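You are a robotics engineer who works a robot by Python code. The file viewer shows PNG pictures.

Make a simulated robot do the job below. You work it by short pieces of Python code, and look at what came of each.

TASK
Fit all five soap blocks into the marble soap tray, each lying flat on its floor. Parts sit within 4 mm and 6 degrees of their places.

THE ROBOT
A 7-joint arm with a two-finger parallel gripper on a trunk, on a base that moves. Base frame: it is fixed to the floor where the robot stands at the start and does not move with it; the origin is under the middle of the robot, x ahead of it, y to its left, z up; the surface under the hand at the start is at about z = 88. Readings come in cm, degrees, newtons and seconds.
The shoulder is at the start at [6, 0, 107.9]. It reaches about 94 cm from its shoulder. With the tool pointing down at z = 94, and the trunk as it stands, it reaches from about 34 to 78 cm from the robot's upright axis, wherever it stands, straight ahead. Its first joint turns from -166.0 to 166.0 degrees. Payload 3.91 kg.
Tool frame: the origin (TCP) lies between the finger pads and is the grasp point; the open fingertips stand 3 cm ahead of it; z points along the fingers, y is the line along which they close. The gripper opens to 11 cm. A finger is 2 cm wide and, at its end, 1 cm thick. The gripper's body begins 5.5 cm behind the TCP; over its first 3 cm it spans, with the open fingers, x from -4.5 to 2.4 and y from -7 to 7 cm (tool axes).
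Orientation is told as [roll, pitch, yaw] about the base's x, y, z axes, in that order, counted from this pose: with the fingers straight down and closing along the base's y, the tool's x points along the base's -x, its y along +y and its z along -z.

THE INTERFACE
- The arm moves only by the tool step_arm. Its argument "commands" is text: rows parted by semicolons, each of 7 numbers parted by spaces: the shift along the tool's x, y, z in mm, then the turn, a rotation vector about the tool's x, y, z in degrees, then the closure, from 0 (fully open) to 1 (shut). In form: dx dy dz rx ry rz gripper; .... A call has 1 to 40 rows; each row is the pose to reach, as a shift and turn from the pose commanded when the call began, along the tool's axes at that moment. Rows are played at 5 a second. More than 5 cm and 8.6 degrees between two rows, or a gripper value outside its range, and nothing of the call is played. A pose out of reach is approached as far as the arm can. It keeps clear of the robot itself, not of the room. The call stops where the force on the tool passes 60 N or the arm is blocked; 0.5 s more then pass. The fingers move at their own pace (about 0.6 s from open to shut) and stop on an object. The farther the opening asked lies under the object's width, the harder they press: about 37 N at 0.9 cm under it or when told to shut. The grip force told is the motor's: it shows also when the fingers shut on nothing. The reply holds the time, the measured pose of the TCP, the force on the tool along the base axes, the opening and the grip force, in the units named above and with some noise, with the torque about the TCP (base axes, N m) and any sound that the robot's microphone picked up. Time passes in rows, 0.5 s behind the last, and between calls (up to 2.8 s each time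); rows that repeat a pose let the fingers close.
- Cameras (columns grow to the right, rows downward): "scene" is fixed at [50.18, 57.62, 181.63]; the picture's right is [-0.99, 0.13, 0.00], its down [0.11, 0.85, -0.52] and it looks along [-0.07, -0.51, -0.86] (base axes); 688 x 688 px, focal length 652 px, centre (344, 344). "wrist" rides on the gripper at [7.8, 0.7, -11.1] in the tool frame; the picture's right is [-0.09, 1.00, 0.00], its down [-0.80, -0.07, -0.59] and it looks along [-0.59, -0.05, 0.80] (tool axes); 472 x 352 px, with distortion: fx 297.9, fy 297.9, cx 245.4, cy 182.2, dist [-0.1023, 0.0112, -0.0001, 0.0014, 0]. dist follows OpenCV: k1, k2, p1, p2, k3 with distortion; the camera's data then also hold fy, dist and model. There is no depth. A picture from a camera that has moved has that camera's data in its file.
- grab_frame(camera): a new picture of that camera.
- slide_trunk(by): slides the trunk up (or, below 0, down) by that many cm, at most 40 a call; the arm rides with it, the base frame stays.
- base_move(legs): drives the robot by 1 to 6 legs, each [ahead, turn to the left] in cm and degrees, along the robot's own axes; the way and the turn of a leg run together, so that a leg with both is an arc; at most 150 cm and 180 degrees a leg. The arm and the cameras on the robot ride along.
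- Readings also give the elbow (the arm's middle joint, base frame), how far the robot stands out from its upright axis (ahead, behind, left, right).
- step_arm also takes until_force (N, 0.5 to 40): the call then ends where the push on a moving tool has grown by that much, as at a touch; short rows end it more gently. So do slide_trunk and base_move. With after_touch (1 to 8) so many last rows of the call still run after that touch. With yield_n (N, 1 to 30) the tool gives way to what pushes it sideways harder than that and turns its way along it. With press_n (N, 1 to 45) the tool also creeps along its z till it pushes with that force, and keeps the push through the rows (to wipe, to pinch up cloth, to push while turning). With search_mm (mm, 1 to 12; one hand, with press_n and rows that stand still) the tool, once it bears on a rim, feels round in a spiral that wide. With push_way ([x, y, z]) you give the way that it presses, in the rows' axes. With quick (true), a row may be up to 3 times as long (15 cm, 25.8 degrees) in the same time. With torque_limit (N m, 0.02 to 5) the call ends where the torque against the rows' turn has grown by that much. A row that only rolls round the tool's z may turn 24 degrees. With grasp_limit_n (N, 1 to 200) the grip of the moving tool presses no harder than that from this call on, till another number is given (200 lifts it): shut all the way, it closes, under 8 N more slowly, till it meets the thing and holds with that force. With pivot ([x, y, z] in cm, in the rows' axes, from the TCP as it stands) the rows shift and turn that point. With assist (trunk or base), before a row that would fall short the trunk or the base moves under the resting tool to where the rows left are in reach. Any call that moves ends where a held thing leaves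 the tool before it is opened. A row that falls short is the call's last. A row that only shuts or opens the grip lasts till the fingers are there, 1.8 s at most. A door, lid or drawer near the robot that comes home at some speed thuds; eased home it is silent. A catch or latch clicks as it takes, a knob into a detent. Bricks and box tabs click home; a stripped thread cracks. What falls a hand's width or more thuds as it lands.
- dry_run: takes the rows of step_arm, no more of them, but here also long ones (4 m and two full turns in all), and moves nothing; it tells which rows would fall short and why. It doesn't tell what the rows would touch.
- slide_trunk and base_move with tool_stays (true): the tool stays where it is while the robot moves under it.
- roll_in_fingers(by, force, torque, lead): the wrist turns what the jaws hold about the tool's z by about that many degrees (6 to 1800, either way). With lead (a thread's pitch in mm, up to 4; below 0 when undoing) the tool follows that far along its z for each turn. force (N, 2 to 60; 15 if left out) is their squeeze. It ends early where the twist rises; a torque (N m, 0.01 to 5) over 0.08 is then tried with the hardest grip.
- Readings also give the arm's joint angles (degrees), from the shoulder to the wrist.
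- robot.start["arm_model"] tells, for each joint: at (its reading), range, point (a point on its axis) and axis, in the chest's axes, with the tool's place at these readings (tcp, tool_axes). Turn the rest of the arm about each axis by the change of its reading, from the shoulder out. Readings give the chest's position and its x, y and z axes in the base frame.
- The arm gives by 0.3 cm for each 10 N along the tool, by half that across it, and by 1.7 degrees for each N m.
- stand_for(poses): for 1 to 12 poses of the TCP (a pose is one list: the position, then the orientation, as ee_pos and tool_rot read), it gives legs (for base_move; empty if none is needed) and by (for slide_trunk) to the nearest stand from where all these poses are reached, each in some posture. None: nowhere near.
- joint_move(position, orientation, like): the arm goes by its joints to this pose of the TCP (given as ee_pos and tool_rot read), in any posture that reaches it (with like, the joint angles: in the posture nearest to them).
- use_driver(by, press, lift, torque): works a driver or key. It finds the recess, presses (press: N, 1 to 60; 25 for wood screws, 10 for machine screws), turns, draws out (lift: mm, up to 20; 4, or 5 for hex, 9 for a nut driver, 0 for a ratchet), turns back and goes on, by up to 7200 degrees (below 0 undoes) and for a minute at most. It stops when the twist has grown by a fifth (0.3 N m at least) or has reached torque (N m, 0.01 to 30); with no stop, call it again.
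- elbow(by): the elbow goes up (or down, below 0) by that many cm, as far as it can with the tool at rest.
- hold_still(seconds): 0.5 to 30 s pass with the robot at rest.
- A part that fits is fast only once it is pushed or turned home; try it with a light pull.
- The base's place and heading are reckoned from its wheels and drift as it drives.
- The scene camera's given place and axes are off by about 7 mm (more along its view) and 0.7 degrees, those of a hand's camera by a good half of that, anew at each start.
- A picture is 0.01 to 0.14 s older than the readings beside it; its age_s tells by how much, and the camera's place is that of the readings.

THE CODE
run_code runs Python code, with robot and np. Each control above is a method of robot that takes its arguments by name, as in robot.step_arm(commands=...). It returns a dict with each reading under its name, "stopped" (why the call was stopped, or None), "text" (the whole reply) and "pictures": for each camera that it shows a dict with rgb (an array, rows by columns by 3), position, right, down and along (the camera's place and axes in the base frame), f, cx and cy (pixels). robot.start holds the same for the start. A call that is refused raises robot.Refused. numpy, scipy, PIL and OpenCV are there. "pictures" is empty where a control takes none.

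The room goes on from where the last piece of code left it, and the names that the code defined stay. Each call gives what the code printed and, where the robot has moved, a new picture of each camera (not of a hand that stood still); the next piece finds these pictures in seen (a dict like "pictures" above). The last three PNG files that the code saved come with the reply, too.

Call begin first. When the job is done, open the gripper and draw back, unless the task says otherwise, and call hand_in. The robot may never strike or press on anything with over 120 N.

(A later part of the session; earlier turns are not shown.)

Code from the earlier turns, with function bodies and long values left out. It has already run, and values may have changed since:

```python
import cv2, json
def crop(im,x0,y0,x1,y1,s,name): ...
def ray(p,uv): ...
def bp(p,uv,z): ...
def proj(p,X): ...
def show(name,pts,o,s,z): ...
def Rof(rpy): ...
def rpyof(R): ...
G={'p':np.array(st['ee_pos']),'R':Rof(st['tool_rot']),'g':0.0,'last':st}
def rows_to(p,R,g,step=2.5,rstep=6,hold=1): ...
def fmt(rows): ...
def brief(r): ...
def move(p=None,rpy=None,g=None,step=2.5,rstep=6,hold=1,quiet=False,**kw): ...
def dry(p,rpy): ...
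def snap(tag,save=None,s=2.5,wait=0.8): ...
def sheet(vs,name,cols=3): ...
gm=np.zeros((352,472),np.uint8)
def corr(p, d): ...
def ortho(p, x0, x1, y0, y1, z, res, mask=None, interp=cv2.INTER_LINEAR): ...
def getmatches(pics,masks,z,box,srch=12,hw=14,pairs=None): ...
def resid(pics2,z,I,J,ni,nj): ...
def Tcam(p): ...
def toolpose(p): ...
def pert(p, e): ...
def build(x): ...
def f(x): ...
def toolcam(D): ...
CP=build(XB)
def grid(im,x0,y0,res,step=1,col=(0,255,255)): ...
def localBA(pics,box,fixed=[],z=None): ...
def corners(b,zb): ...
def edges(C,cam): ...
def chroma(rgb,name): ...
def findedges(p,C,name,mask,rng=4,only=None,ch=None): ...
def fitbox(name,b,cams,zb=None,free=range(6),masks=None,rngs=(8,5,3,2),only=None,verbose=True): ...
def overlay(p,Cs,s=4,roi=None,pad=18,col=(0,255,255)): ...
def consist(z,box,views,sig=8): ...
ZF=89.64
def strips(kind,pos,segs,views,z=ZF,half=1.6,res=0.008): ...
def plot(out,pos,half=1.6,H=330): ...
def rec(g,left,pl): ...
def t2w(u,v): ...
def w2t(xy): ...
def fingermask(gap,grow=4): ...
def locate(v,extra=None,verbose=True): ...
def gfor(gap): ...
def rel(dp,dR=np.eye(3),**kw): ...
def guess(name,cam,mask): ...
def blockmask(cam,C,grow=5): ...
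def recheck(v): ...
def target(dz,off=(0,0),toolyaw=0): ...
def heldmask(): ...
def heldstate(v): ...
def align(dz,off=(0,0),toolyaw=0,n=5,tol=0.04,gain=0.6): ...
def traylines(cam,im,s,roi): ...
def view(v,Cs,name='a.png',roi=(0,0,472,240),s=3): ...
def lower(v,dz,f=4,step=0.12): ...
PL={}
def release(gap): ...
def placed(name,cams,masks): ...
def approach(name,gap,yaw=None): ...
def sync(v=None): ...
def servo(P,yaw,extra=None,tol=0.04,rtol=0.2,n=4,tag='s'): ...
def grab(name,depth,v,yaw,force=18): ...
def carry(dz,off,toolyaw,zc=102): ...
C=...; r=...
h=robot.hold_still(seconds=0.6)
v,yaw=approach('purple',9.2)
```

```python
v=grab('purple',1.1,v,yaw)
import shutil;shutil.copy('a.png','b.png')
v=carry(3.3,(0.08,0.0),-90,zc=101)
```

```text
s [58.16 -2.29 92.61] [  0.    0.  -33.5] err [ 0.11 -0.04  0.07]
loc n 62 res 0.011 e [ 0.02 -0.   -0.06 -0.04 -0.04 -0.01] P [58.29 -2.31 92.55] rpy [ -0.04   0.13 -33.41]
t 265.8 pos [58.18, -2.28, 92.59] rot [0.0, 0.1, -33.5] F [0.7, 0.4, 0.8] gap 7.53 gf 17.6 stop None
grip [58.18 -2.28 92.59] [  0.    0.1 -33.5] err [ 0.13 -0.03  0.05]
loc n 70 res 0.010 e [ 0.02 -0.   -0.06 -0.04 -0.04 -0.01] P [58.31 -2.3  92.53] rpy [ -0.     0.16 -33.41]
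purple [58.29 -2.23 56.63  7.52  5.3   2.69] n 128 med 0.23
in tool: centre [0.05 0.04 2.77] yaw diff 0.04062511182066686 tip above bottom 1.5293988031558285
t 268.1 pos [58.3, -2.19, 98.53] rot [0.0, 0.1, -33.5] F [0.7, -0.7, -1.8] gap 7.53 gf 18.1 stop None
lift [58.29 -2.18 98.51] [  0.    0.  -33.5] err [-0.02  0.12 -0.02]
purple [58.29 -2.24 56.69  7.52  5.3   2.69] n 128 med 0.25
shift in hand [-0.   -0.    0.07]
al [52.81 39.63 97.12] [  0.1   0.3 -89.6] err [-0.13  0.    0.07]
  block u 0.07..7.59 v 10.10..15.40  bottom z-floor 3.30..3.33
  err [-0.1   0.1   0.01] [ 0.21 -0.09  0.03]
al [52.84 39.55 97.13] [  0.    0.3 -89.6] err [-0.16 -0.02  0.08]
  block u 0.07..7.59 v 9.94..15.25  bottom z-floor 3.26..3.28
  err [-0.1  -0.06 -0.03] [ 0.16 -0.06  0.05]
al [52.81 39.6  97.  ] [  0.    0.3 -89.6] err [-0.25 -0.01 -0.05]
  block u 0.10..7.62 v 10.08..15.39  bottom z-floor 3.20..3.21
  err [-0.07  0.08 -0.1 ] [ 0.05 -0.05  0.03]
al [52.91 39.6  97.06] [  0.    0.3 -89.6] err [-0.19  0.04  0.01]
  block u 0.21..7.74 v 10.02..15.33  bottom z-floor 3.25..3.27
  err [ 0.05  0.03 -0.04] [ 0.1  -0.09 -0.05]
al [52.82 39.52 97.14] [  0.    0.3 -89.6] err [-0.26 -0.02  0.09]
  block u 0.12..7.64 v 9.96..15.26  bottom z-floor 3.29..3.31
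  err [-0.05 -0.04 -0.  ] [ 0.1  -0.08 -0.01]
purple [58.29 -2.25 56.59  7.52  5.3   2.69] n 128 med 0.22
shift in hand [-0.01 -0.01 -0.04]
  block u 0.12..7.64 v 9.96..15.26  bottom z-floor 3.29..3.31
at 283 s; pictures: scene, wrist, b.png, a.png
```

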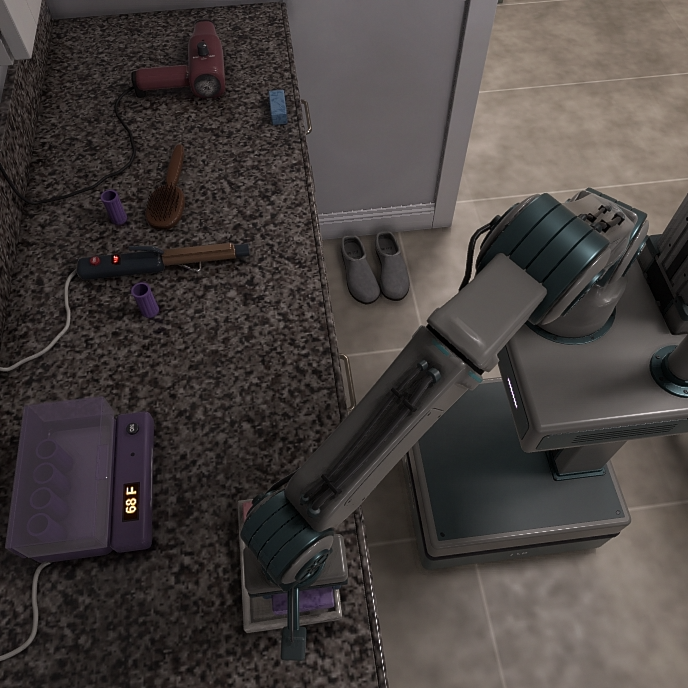

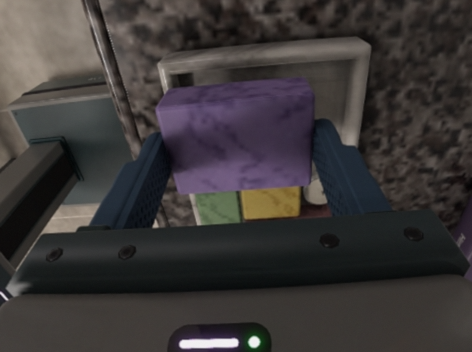

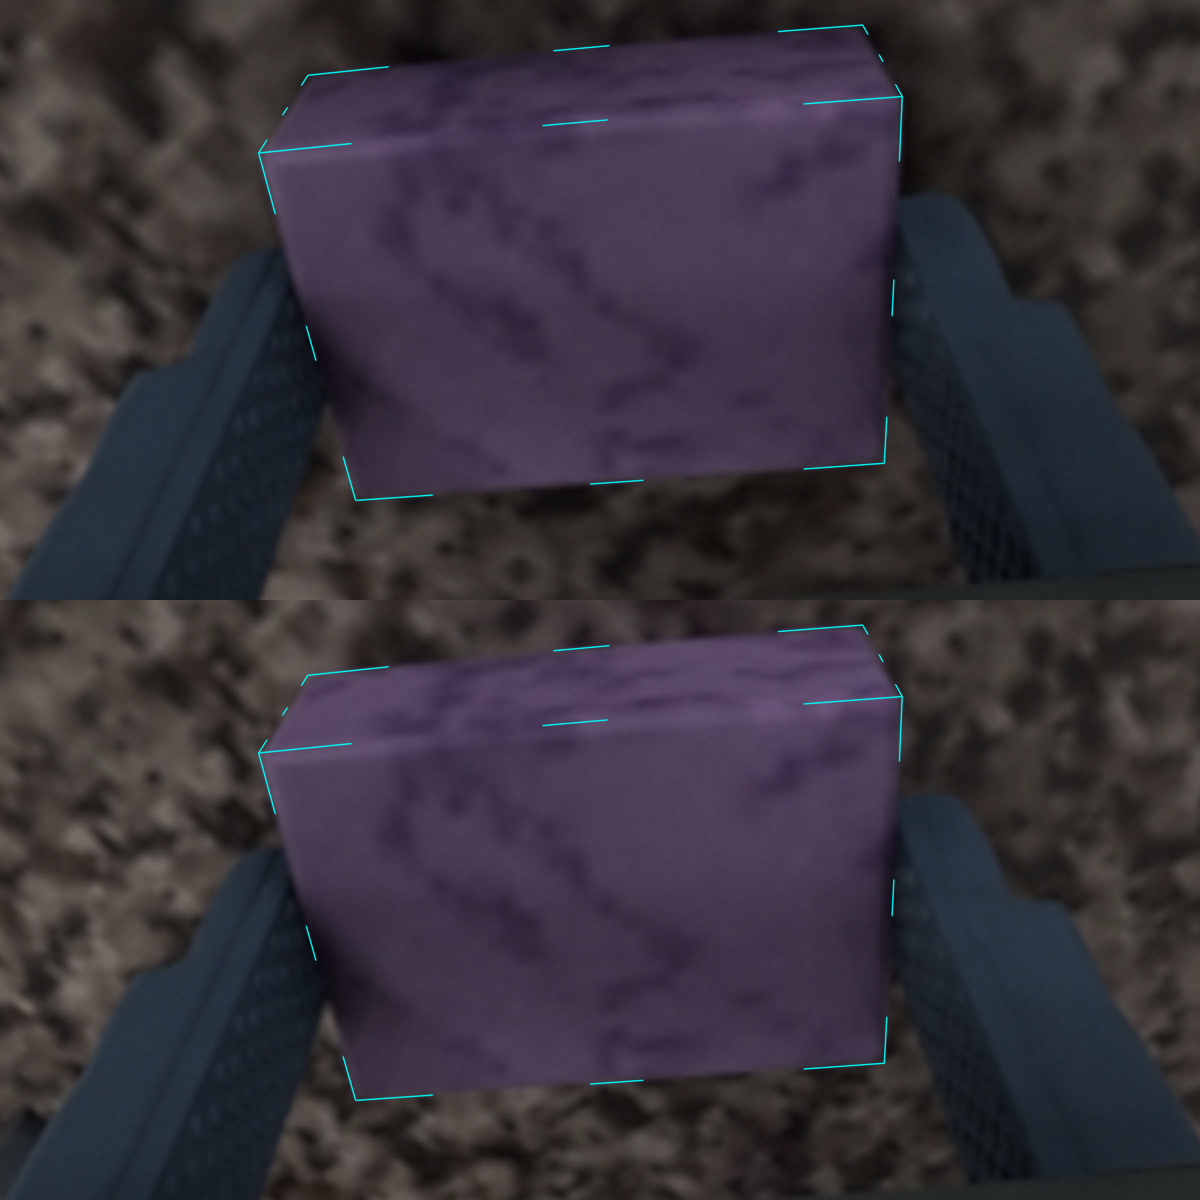

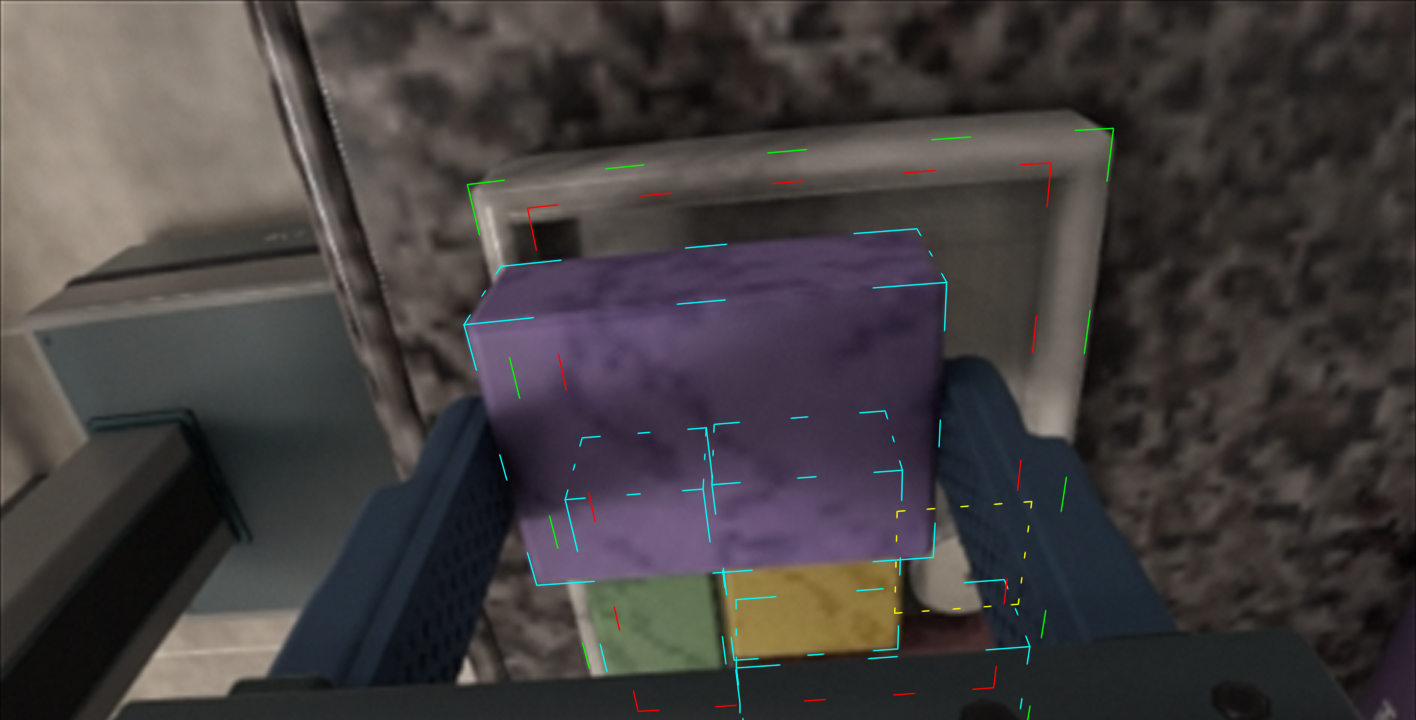

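```python
r=lower(v,1.5,step=0.1)
if r['stopped']: v=locate(snap('in'),heldmask())
else:
    v=align(1.5,(0.08,-0.04),-90,n=6,tol=0.05,gain=0.45)
    r=lower(v,0.45,step=0.08)
    v=locate(snap('in'),heldmask())
recheck(v);view(v,[heldstate(v)]+[corners(b,ZF) for b in PL.values()])
```

```text
t 286.6 pos [52.88, 39.65, 95.24] rot [0.0, 0.3, -89.6] F [0.2, -0.5, -1.2] gap 7.53 gf 18.4 stop None
al [52.86 39.66 95.26] [  0.    0.3 -89.6] err [-0.22  0.12  0.01]
  block u 0.11..7.64 v 10.00..15.31  bottom z-floor 1.55..1.58
  err [-0.05  0.04  0.07] [ 0.17 -0.06  0.08]
al [52.87 39.69 95.2 ] [  0.    0.3 -89.6] err [-0.23  0.17 -0.05]
  block u 0.15..7.67 v 10.00..15.32  bottom z-floor 1.46..1.47
  err [-0.02  0.05 -0.03] [ 0.07 -0.05  0.11]
al [52.87 39.62 95.24] [  0.    0.3 -89.6] err [-0.24  0.12 -0.01]
  block u 0.14..7.67 v 9.93..15.25  bottom z-floor 1.48..1.51
  err [-0.03 -0.02 -0.01] [ 0.13 -0.15  0.1 ]
t 293.2 pos [52.91, 39.58, 94.18] rot [0.1, 0.3, -89.6] F [0.2, -0.6, -0.9] gap 7.53 gf 17.6 stop None
in [52.91 39.58 94.18] [  0.    0.3 -89.6] err [-0.2   0.08 -0.03]
loc n 66 res 0.012 e [ 0.01  0.01 -0.02  0.04 -0.03 -0.02] P [52.93 39.61 94.26] rpy [  0.06   0.34 -89.58]
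purple [58.29 -2.23 56.72  7.52  5.3   2.69] n 76 med 0.18
shift in hand [-0.    0.01  0.1 ]
  block u 0.16..7.68 v 9.99..15.30  bottom z-floor 0.50..0.52
at 294 s; pictures: scene, wrist, a.png
```

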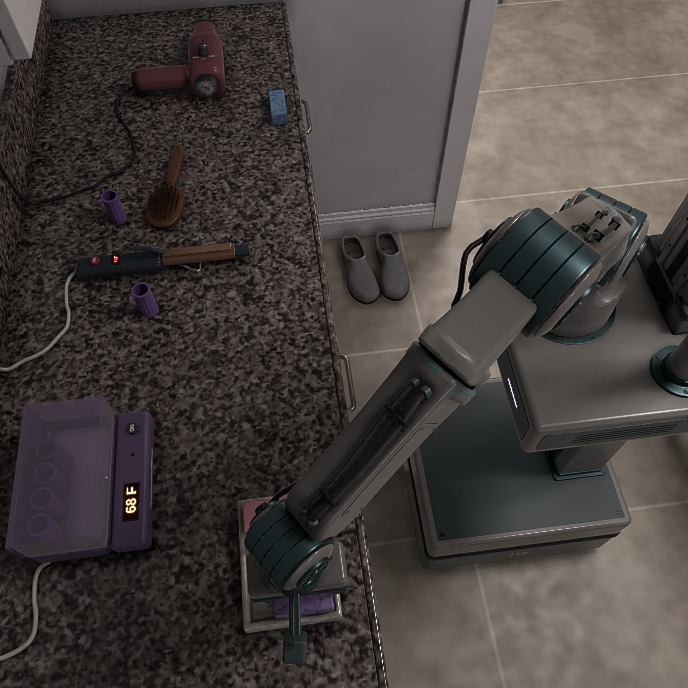

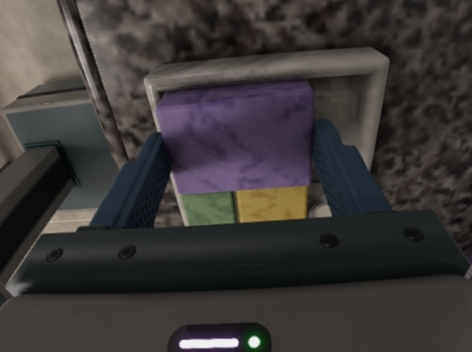

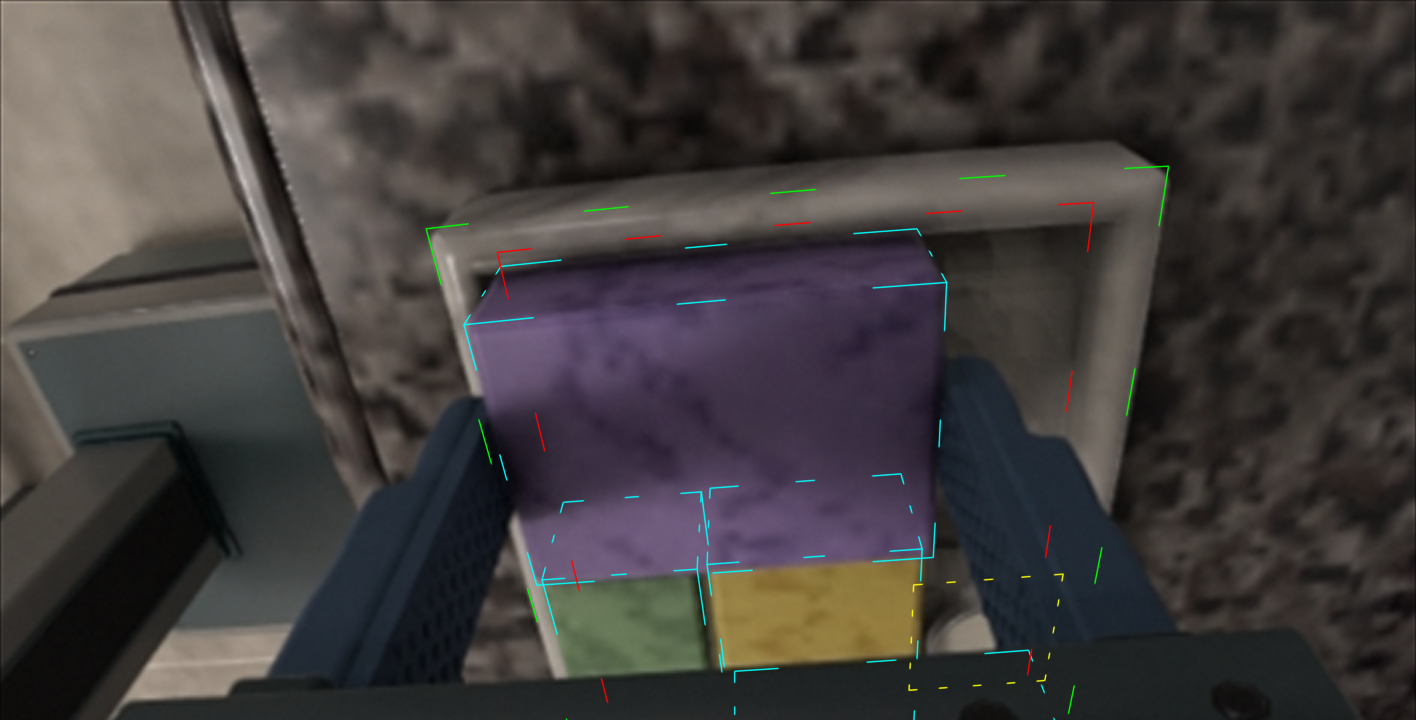

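```python
rel([-0.06,0,0],until_force=4)
v=locate(snap('in'),heldmask(),verbose=False);heldstate(v)
r=lower(v,-0.25,f=3,step=0.06)
v=locate(snap('down'),heldmask());C=heldstate(v)
for i in range(3):
    if min(w2t(c)[0] for c in C[:4])<0.085 or C[:4,2].mean()-ZF>0.1: break
    r=rel([-0.06,0,0],until_force=4)
    v=locate(snap('in'),heldmask(),verbose=False);C=heldstate(v);print(r['wrist_force'])
h=robot.hold_still(seconds=0.6);print(h['wrist_force'],h['torque'])
view(v,[C]+[corners(b,ZF) for b in PL.values()])
```

```text
in [52.91 39.57 94.18] [  0.    0.3 -89.6] err [-0.14  0.07 -0.03]
  block u 0.16..7.68 v 9.99..15.30  bottom z-floor 0.50..0.52
!! clock: 298.6
ee_pos: [52.82, 39.48, 93.71]
tool_rot: [0.0, 0.2, -89.6]
wrist_force: [-0.3, 0.2, 1.2]
torque: [-0.05, 0.01, 0.03]
finger_gap: 7.53
gripper_force: 18.3
joint angles: [-47.0, 47.4, -11.3, 78.0, 10.3, 55.5, 123.0]
elbow: [27.3, 21.54, 131.24]
joints allow a turn about the tool's z of: [70.0, -340.0]
trunk travel left (down, up): [-52.5, 8.5]
robot x, y, heading: [-0.64, 0.13, -0.0]
stands out: [58.6, 25.0, 49.8, 25.8]
chest position: [0.05, 0.02, 107.9]
chest axes: [[1.0, 0.0, 0.0], [0.0, 1.0, -0.0002], [0.0, 0.0002, 1.0]]
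stopped in row 14: the force on the tool changed by as much as was asked; the commanded pose now lies on the row's line, as far along as the tool got
t 298.6 pos [52.82, 39.48, 93.71] rot [0.0, 0.2, -89.6] F [-0.3, 0.2, 1.2] gap 7.53 gf 18.3 stop stopped in row 14: the force on the tool changed by as much as was asked; the commanded pose now lies on the row's line, as far along as the tool got
down [52.82 39.48 93.71] [  0.    0.2 -89.6] err [0. 0. 0.]
loc n 54 res 0.013 e [ 0.01 -0.   -0.03  0.06 -0.04  0.03] P [52.82 39.61 93.75] rpy [ -0.09   0.23 -89.57]
  block u 0.04..7.56 v 9.98..15.29  bottom z-floor -0.00..0.01
[0.2, 0.2, 0.9] [-0.09, 0.05, 0.01]
at 300 s; pictures: scene, wrist, a.png
```

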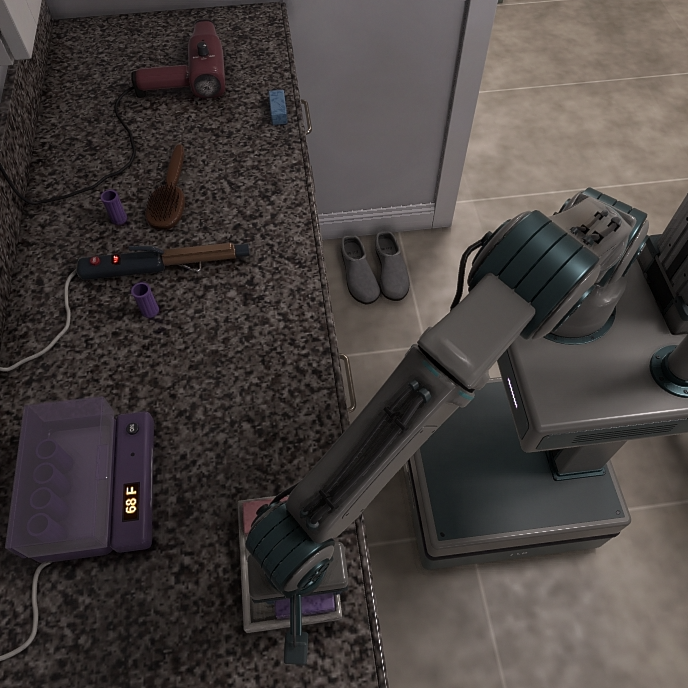

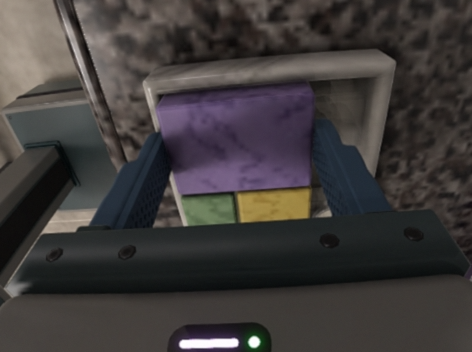

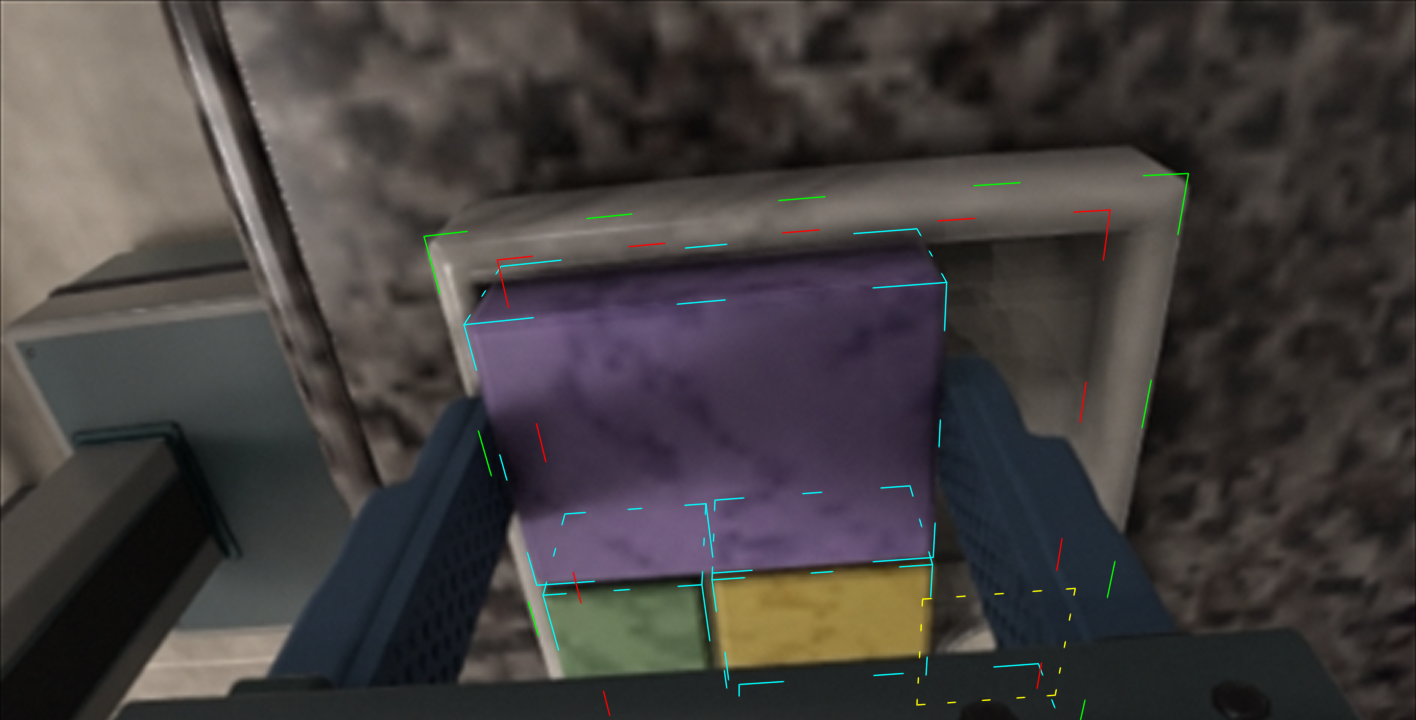

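```python
release(8.3)
sync();move([57,39,100.5],[0,0,-90],g=0,quiet=True,hold=2)
v=locate(snap('chk'))
placed('purple',[v['cam']],[gm]);view(v,[corners(b,ZF) for b in PL.values()],'b.png')
# tealight top: centre of its pale disc, triangulated from the first views
A=np.zeros((3,3));bb=np.zeros(3)
for k in range(9):
    c=CP[k];uv=proj(c,np.r_[t2w(9.35,6.05),91.35])[0];g=c['rgb'].astype(np.float32)
    sc=cv2.GaussianBlur(g[...,0]+g[...,1]-g[...,2],(0,0),0.7);x0,y0=int(uv[0]),int(uv[1])
    ref=np.median(sc[y0-7:y0+8,x0-7:x0+8]);m=(sc>ref*0.92).astype(np.uint8)
    pr=proj(c,[np.r_[t2w(9.35+1.5*np.cos(t),6.05+1.5*np.sin(t)),91.35] for t in np.linspace(0,6.28,30)]);mm=np.zeros_like(m);cv2.fillConvexPoly(mm,pr.round().astype(np.int32),1)
    m=cv2.morphologyEx(m&mm,cv2.MORPH_OPEN,np.ones((3,3),np.uint8));cs,_=cv2.findContours(m,0,1);e=cv2.fitEllipse(max(cs,key=cv2.contourArea))
    d=ray(c,e[0])[0];d/=np.linalg.norm(d);Pm=np.eye(3)-np.outer(d,d);A+=Pm;bb+=Pm@c['position']
X=np.linalg.solve(A,bb);print('tealight',w2t(X),X[2]-ZF)
move([G['p'][0],G['p'][1],105],quiet=True)
move([52,-20,106],[0,0,-20],quiet=True,rstep=7,step=3);sync()
v,yaw=approach('blue',9.2)
```

```text
t 301.2 pos [52.82, 39.51, 93.7] rot [0.0, 0.2, -89.6] F [0.0, 0.1, 0.6] gap 8.3 gf 0.1 stop None
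t 302.5 pos [52.86, 39.33, 96.25] rot [0.0, 0.2, -89.6] F [0.3, -0.5, -0.5] gap 8.3 gf 0.1 stop None
chk [ 56.96  39.32 100.55] [  0.    0.1 -90. ] err [-0.04  0.32  0.05]
loc n 123 res 0.011 e [-0.01  0.01  0.04  0.06  0.02 -0.02] P [ 56.97  39.39 100.52] rpy [ -0.06   0.1  -90.14]
purple [52.85 39.57  0.01  7.52  5.3   2.69] n 107 med 0.67
purple u 0.01..7.57 v 9.86..15.22 off [-0.06 -0.11] yaw -0.41
tealight [9.33 6.06] 1.7524604602629665
app [ 49.61 -56.9   94.68] [ 0.5 -0.1  0.7] err [ 0.29  0.15 -0.22]
loc n 120 res 0.008 e [-0.03 -0.01  0.05  0.01 -0.01 -0.02] P [ 49.51 -57.    94.69] rpy [0.4  0.02 0.63]
blue [ 49.34 -57.04  90.39   7.5    3.09   2.68] n 130 med 0.24
moved by [ 0.02  0.01 -0.04]
at 317 s; pictures: scene, wrist, b.png, a.png
```

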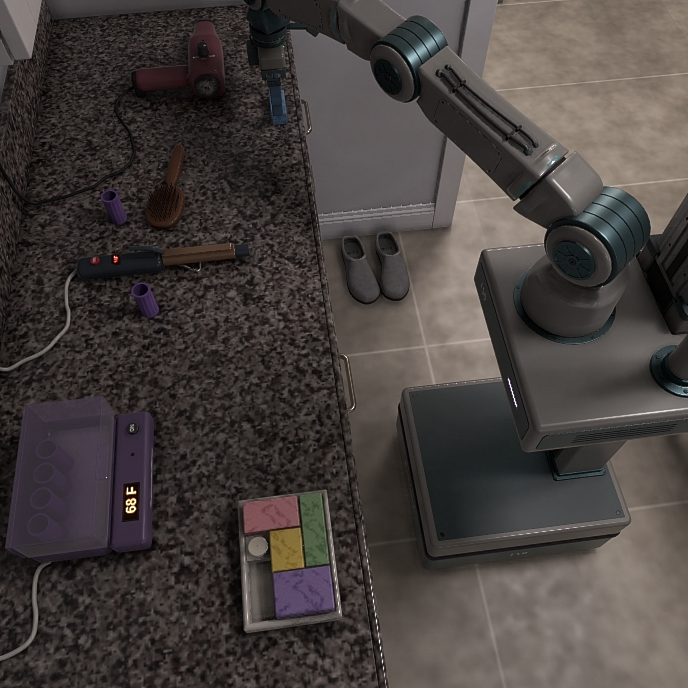

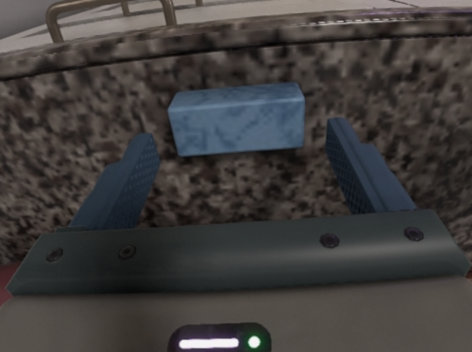

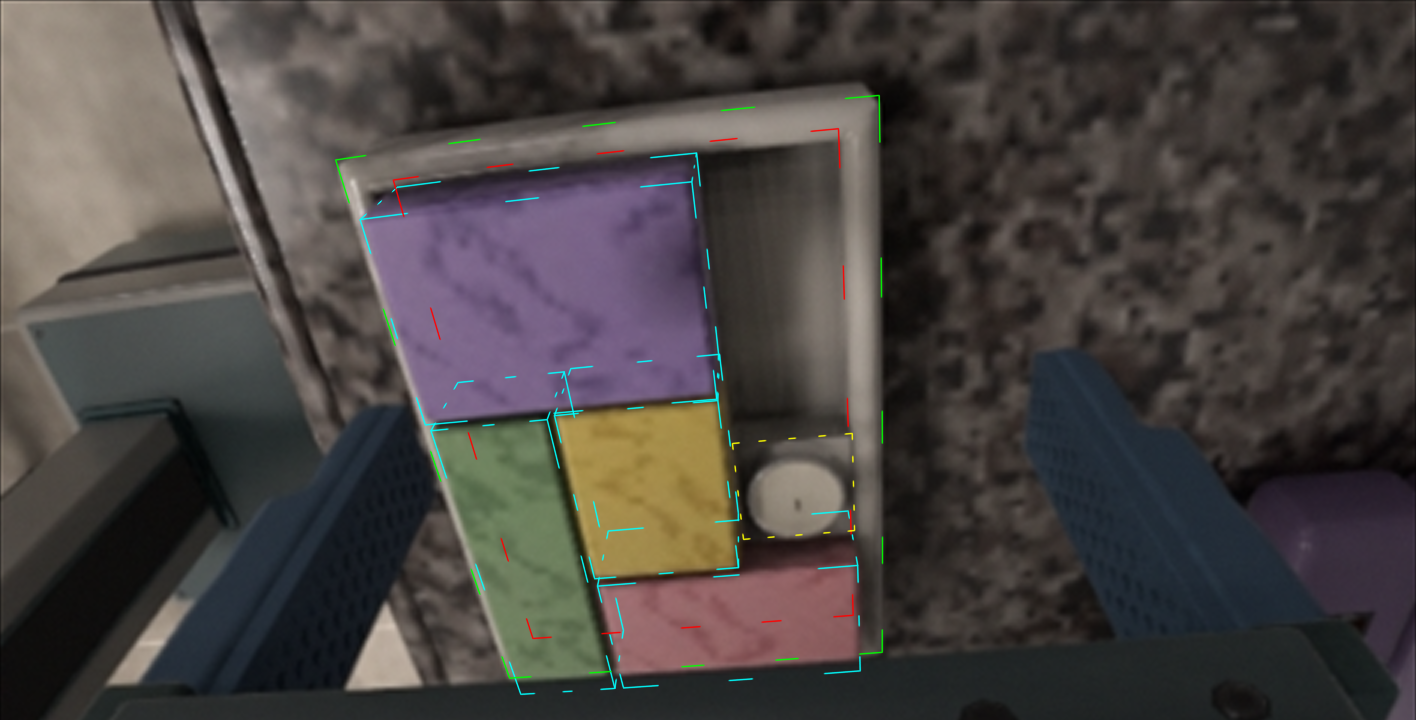

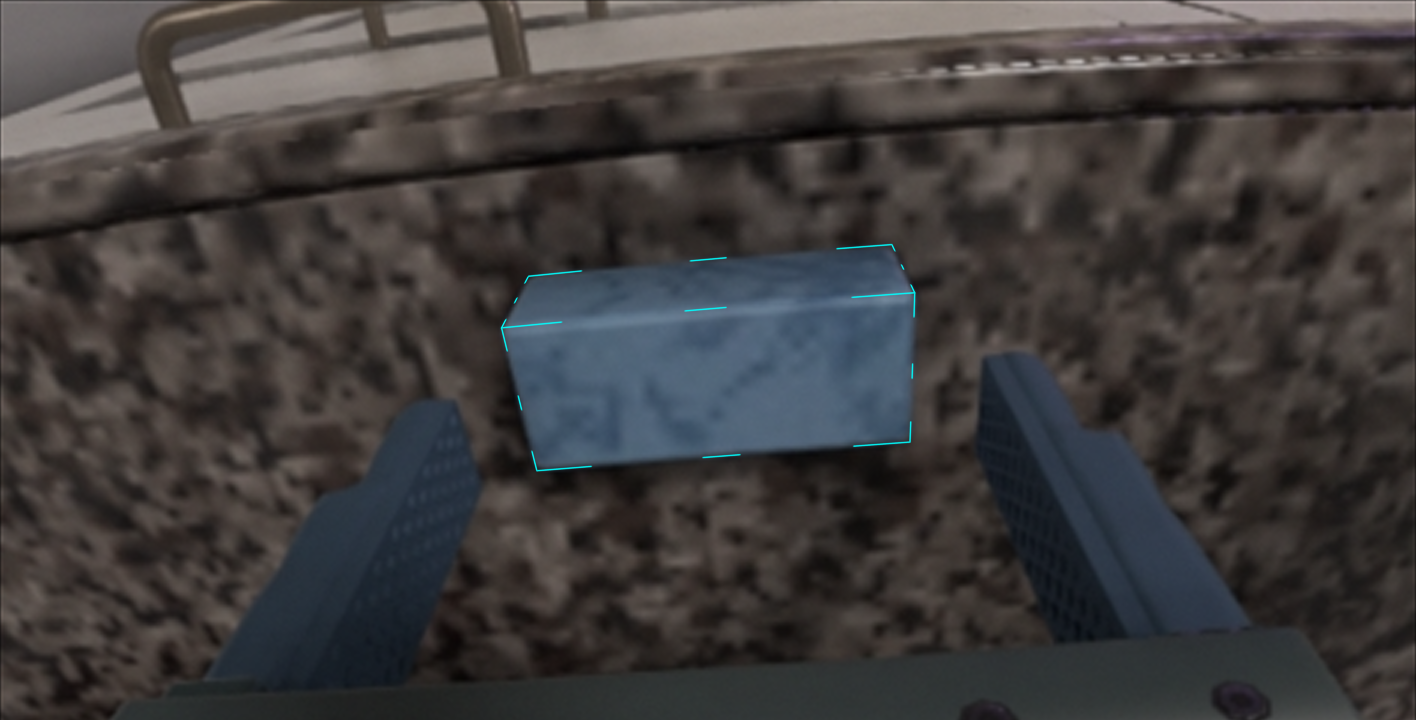

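```python
v=grab('blue',0.8,v,yaw)
```

```text
s [ 49.33 -56.88  93.05] [ 0.5 -0.1  0.7] err [ 0.18  0.21 -0.08]
loc n 74 res 0.009 e [-0.    0.01 -0.02 -0.1  -0.04  0.02] P [ 49.36 -56.91  92.94] rpy [ 0.36 -0.01  0.64]
s [ 49.26 -57.04  92.95] [ 0.5 -0.1  0.8] err [ 0.13  0.13 -0.17]
loc n 69 res 0.008 e [-0.01  0.   -0.03  0.02 -0.04 -0.07] P [ 49.34 -57.02  92.92] rpy [ 0.37 -0.13  0.64]
s [ 49.34 -57.11  92.81] [-0.1  0.   0.7] err [ 0.21  0.07 -0.31]
loc n 68 res 0.010 e [-0.04  0.    0.    0.02 -0.05 -0.04] P [ 49.34 -57.12  92.91] rpy [-0.04  0.02  0.64]
t 324.3 pos [49.31, -57.13, 92.78] rot [0.0, 0.0, 0.7] F [-0.8, 1.2, -0.4] gap 7.51 gf 18.5 stop None
grip [ 49.31 -57.13  92.78] [0.  0.  0.7] err [ 0.18  0.05 -0.34]
loc n 75 res 0.009 e [-0.04  0.01  0.    0.03 -0.06 -0.04] P [ 49.31 -57.14  92.88] rpy [-0.    0.06  0.62]
blue [ 49.39 -57.09  90.42   7.5    3.09   2.68] n 110 med 0.3
in tool: centre [-0.08  0.05  3.11] yaw diff -0.19681228884832946 tip above bottom 1.872262479028464
t 326.5 pos [49.15, -56.95, 99.01] rot [0.0, 0.0, 0.7] F [0.5, 0.3, -0.8] gap 7.51 gf 18.3 stop None
lift [ 49.34 -56.92  99.  ] [0.  0.1 0.7] err [0.03 0.22 0.12]
blue [ 49.38 -57.09  90.48   7.5    3.09   2.68] n 110 med 0.32
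shift in hand [-0.01  0.    0.07]
at 327 s; pictures: scene, wrist, a.png
```

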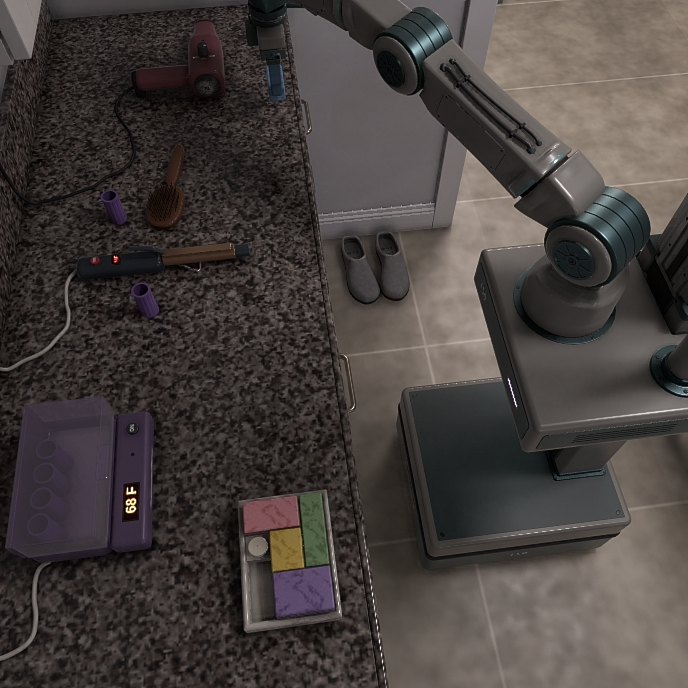

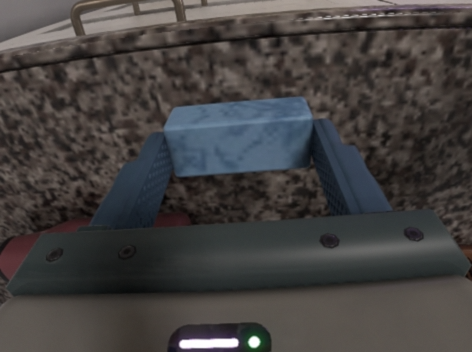

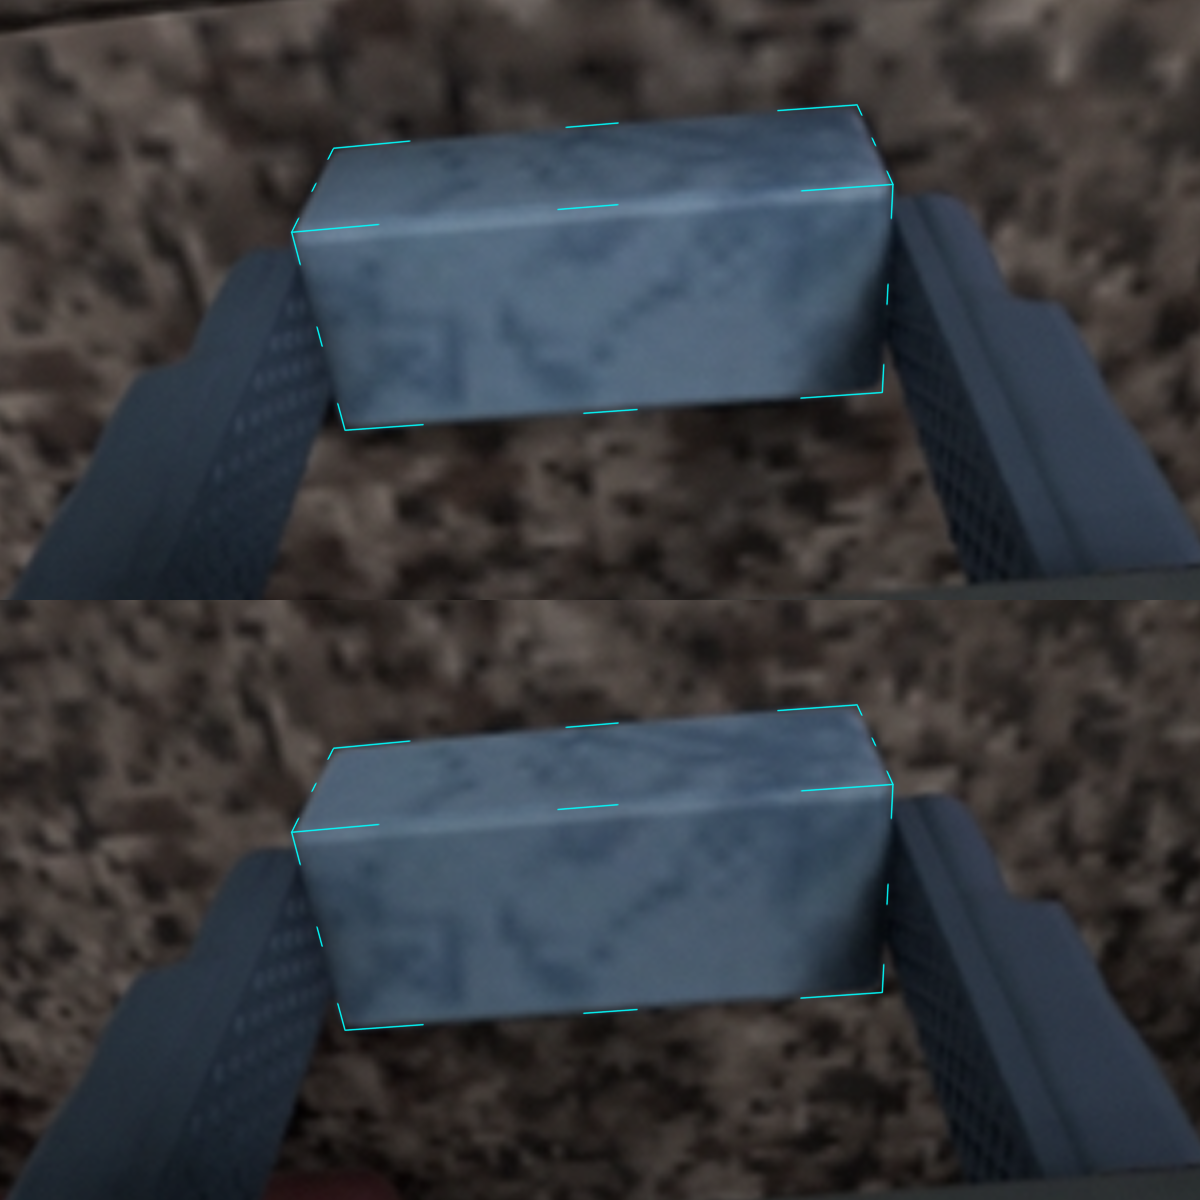

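```python
move([50,-52,102],quiet=True,step=1.2)
move([52,-8,102],quiet=True,step=2.0);sync()
v=carry(3.3,(-0.04,0.0),0,zc=102)
```

```text
al [58.25 38.7  97.41] [0.  0.1 0.7] err [-0.05  0.13  0.02]
  block u 7.85..10.95 v 7.90..15.41  bottom z-floor 3.32..3.32
  err [0.09 0.11 0.02] [0.02 0.02 0.04]
al [58.36 38.69 97.53] [0.  0.1 0.7] err [0.12 0.18 0.14]
  block u 7.85..10.95 v 7.83..15.34  bottom z-floor 3.38..3.39
  err [0.09 0.03 0.09] [-0.05  0.01  0.07]
al [58.36 38.58 97.34] [0.  0.1 0.7] err [ 0.17  0.09 -0.05]
  block u 7.82..10.92 v 7.76..15.26  bottom z-floor 3.34..3.34
  err [ 0.06 -0.04  0.04] [-0.03 -0.04 -0.03]
al [58.45 38.63 97.47] [0.  0.1 0.7] err [0.29 0.12 0.08]
  block u 7.86..10.96 v 7.88..15.39  bottom z-floor 3.39..3.39
  err [0.1  0.09 0.09] [-0.04 -0.01  0.08]
al [58.15 38.63 97.48] [0.  0.1 0.7] err [0.05 0.17 0.09]
  block u 7.76..10.86 v 7.81..15.32  bottom z-floor 3.34..3.35
  err [0.   0.02 0.05] [0.   0.11 0.08]
blue [ 49.37 -57.09  90.56   7.5    3.09   2.68] n 110 med 0.43
shift in hand [-0.01  0.    0.15]
  block u 7.76..10.86 v 7.81..15.32  bottom z-floor 3.34..3.35
at 348 s; pictures: scene, wrist, a.png
```

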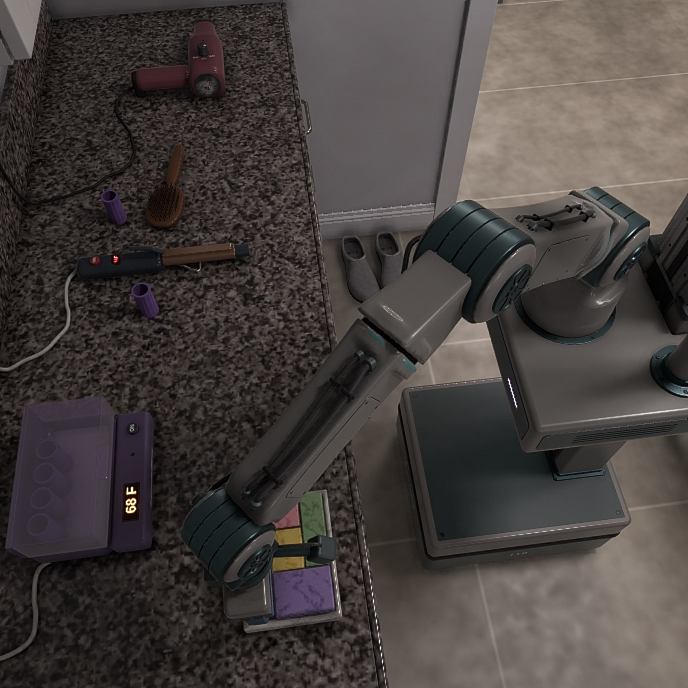

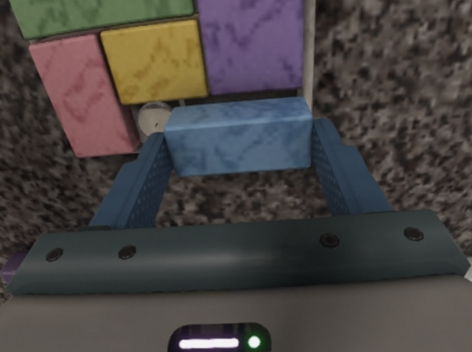

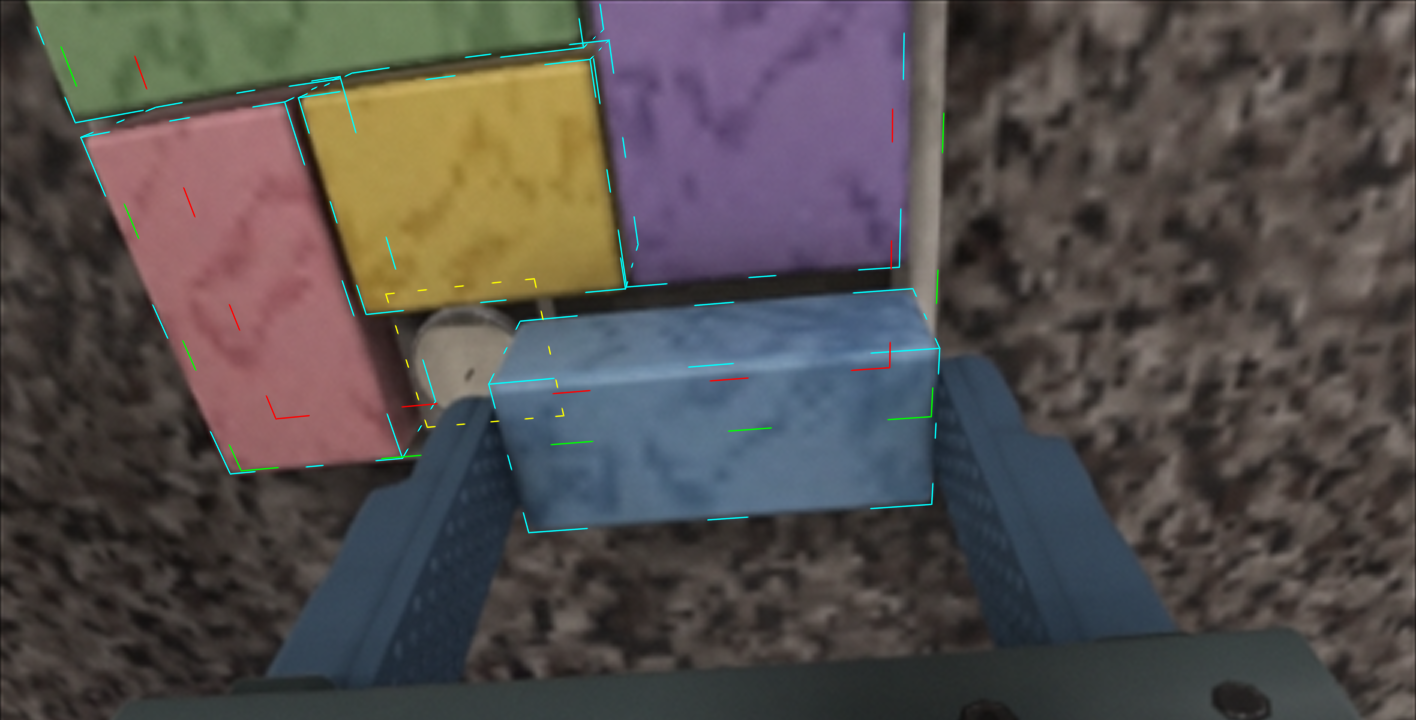

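```python
r=lower(v,1.5,step=0.1)
if r['stopped']: v=locate(snap('in'),heldmask())
else:
    v=align(1.5,(-0.05,0.0),0,n=7,tol=0.045,gain=0.45)
    r=lower(v,0.45,step=0.08)
    v=locate(snap('in'),heldmask())
view(v,[heldstate(v)]+[corners(b,ZF) for b in PL.values()])
```

```text
t 352.7 pos [58.22, 38.56, 95.57] rot [0.0, 0.1, 0.7] F [-0.2, 0.1, -1.6] gap 7.51 gf 18.3 stop None
al [58.22 38.55 95.6 ] [0.  0.1 0.7] err [0.12 0.09 0.05]
  block u 7.76..10.85 v 7.77..15.28  bottom z-floor 1.46..1.46
  err [ 0.01 -0.02 -0.04] [0.   0.   0.03]
t 356.5 pos [58.24, 38.64, 94.54] rot [0.0, 0.1, 0.7] F [-0.4, 0.1, -0.3] gap 7.51 gf 17.9 stop None
in [58.24 38.64 94.55] [0.  0.1 0.7] err [0.14 0.18 0.01]
loc n 79 res 0.008 e [ 0.01 -0.01  0.03 -0.04  0.07  0.02] P [58.29 38.59 94.5 ] rpy [-0.02  0.09  0.66]
  block u 7.75..10.85 v 7.81..15.32  bottom z-floor 0.40..0.41
at 357 s; pictures: scene, wrist, a.png
```

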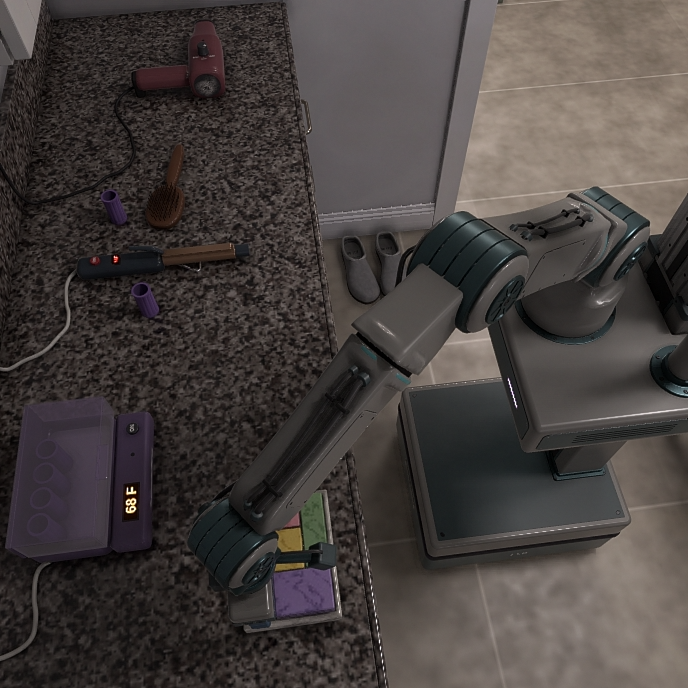

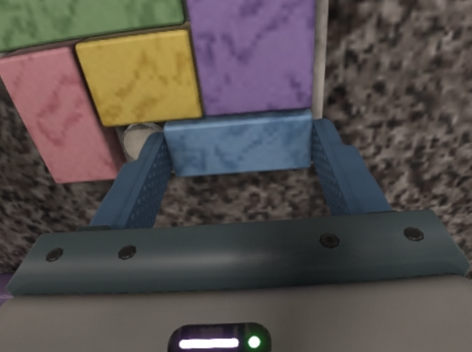

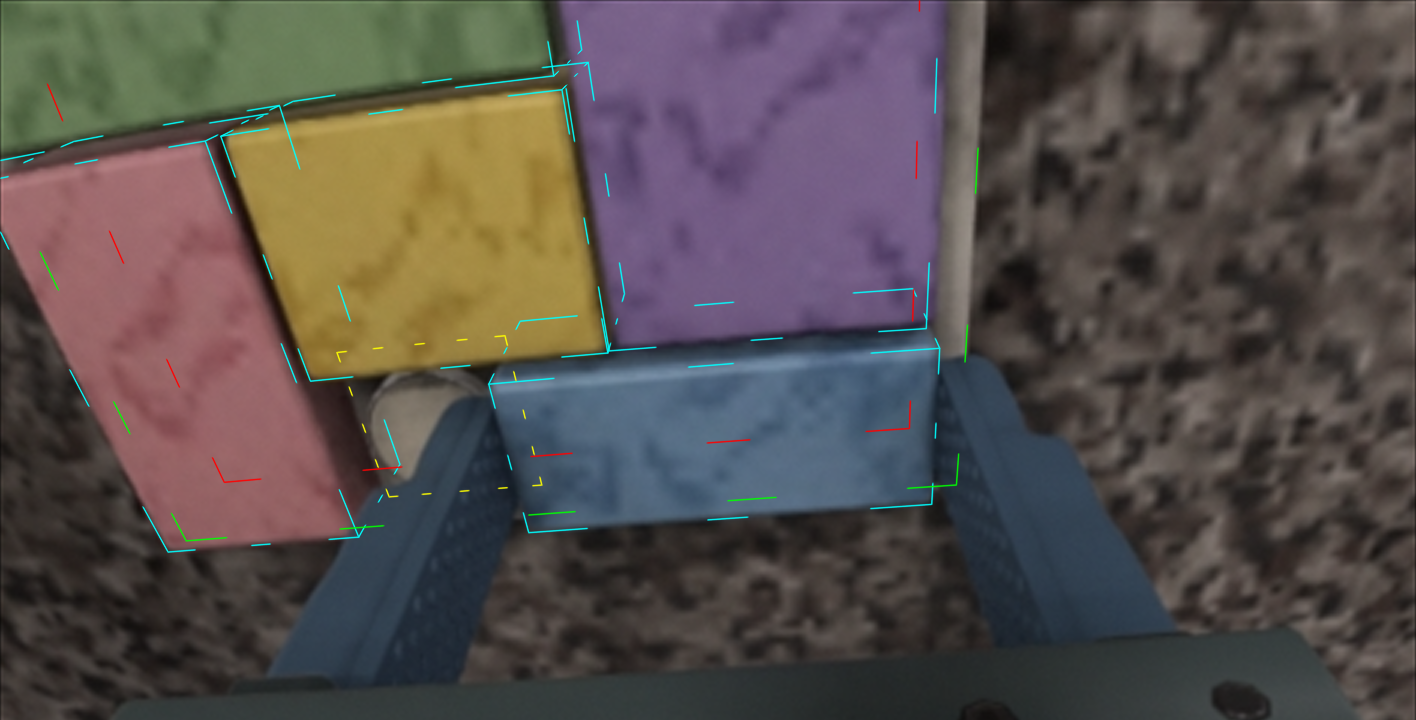

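```python
r=lower(v,-0.15,f=2.5,step=0.04)
v=locate(snap('down'),heldmask());C=heldstate(v)
h=robot.hold_still(seconds=0.6);print(h['wrist_force'],h['torque'])
view(v,[C])
```

```text
!! clock: 361.0
ee_pos: [58.36, 38.67, 94.03]
tool_rot: [-0.1, -0.1, 0.1]
wrist_force: [0.0, 0.0, 0.6]
torque: [-0.05, -0.02, -0.04]
finger_gap: 7.51
gripper_force: 17.8
joint angles: [-35.0, 52.7, 2.9, 65.9, -2.7, 61.5, 37.9]
elbow: [32.71, 18.91, 128.13]
joints allow a turn about the tool's z of: [160.0, -240.0]
trunk travel left (down, up): [-52.5, 8.5]
robot x, y, heading: [-0.64, 0.13, -0.0]
stands out: [64.0, 25.0, 44.3, 25.8]
chest position: [0.05, 0.02, 107.9]
chest axes: [[1.0, 0.0, 0.0], [0.0, 1.0, -0.0002], [0.0, 0.0002, 1.0]]
stopped in row 15: the force on the tool changed by as much as was asked; the commanded pose now lies on the row's line, as far along as the tool got
t 361.0 pos [58.36, 38.67, 94.03] rot [-0.1, -0.1, 0.1] F [0.0, 0.0, 0.6] gap 7.51 gf 17.8 stop stopped in row 15: the force on the tool changed by as much as was asked; the commanded pose now lies on the row's line, as far along as the tool got
down [58.36 38.67 94.03] [-0.1 -0.1  0.1] err [0. 0. 0.]
loc n 57 res 0.007 e [-0.01  0.   -0.01  0.04 -0.04 -0.04] P [58.32 38.61 94.07] rpy [-0.04  0.    0.19]
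  block u 7.77..10.92 v 7.82..15.35  bottom z-floor -0.02..-0.01
[0.0, -0.3, 0.4] [-0.04, -0.02, 0.0]
at 362 s; pictures: scene, wrist, a.png
```

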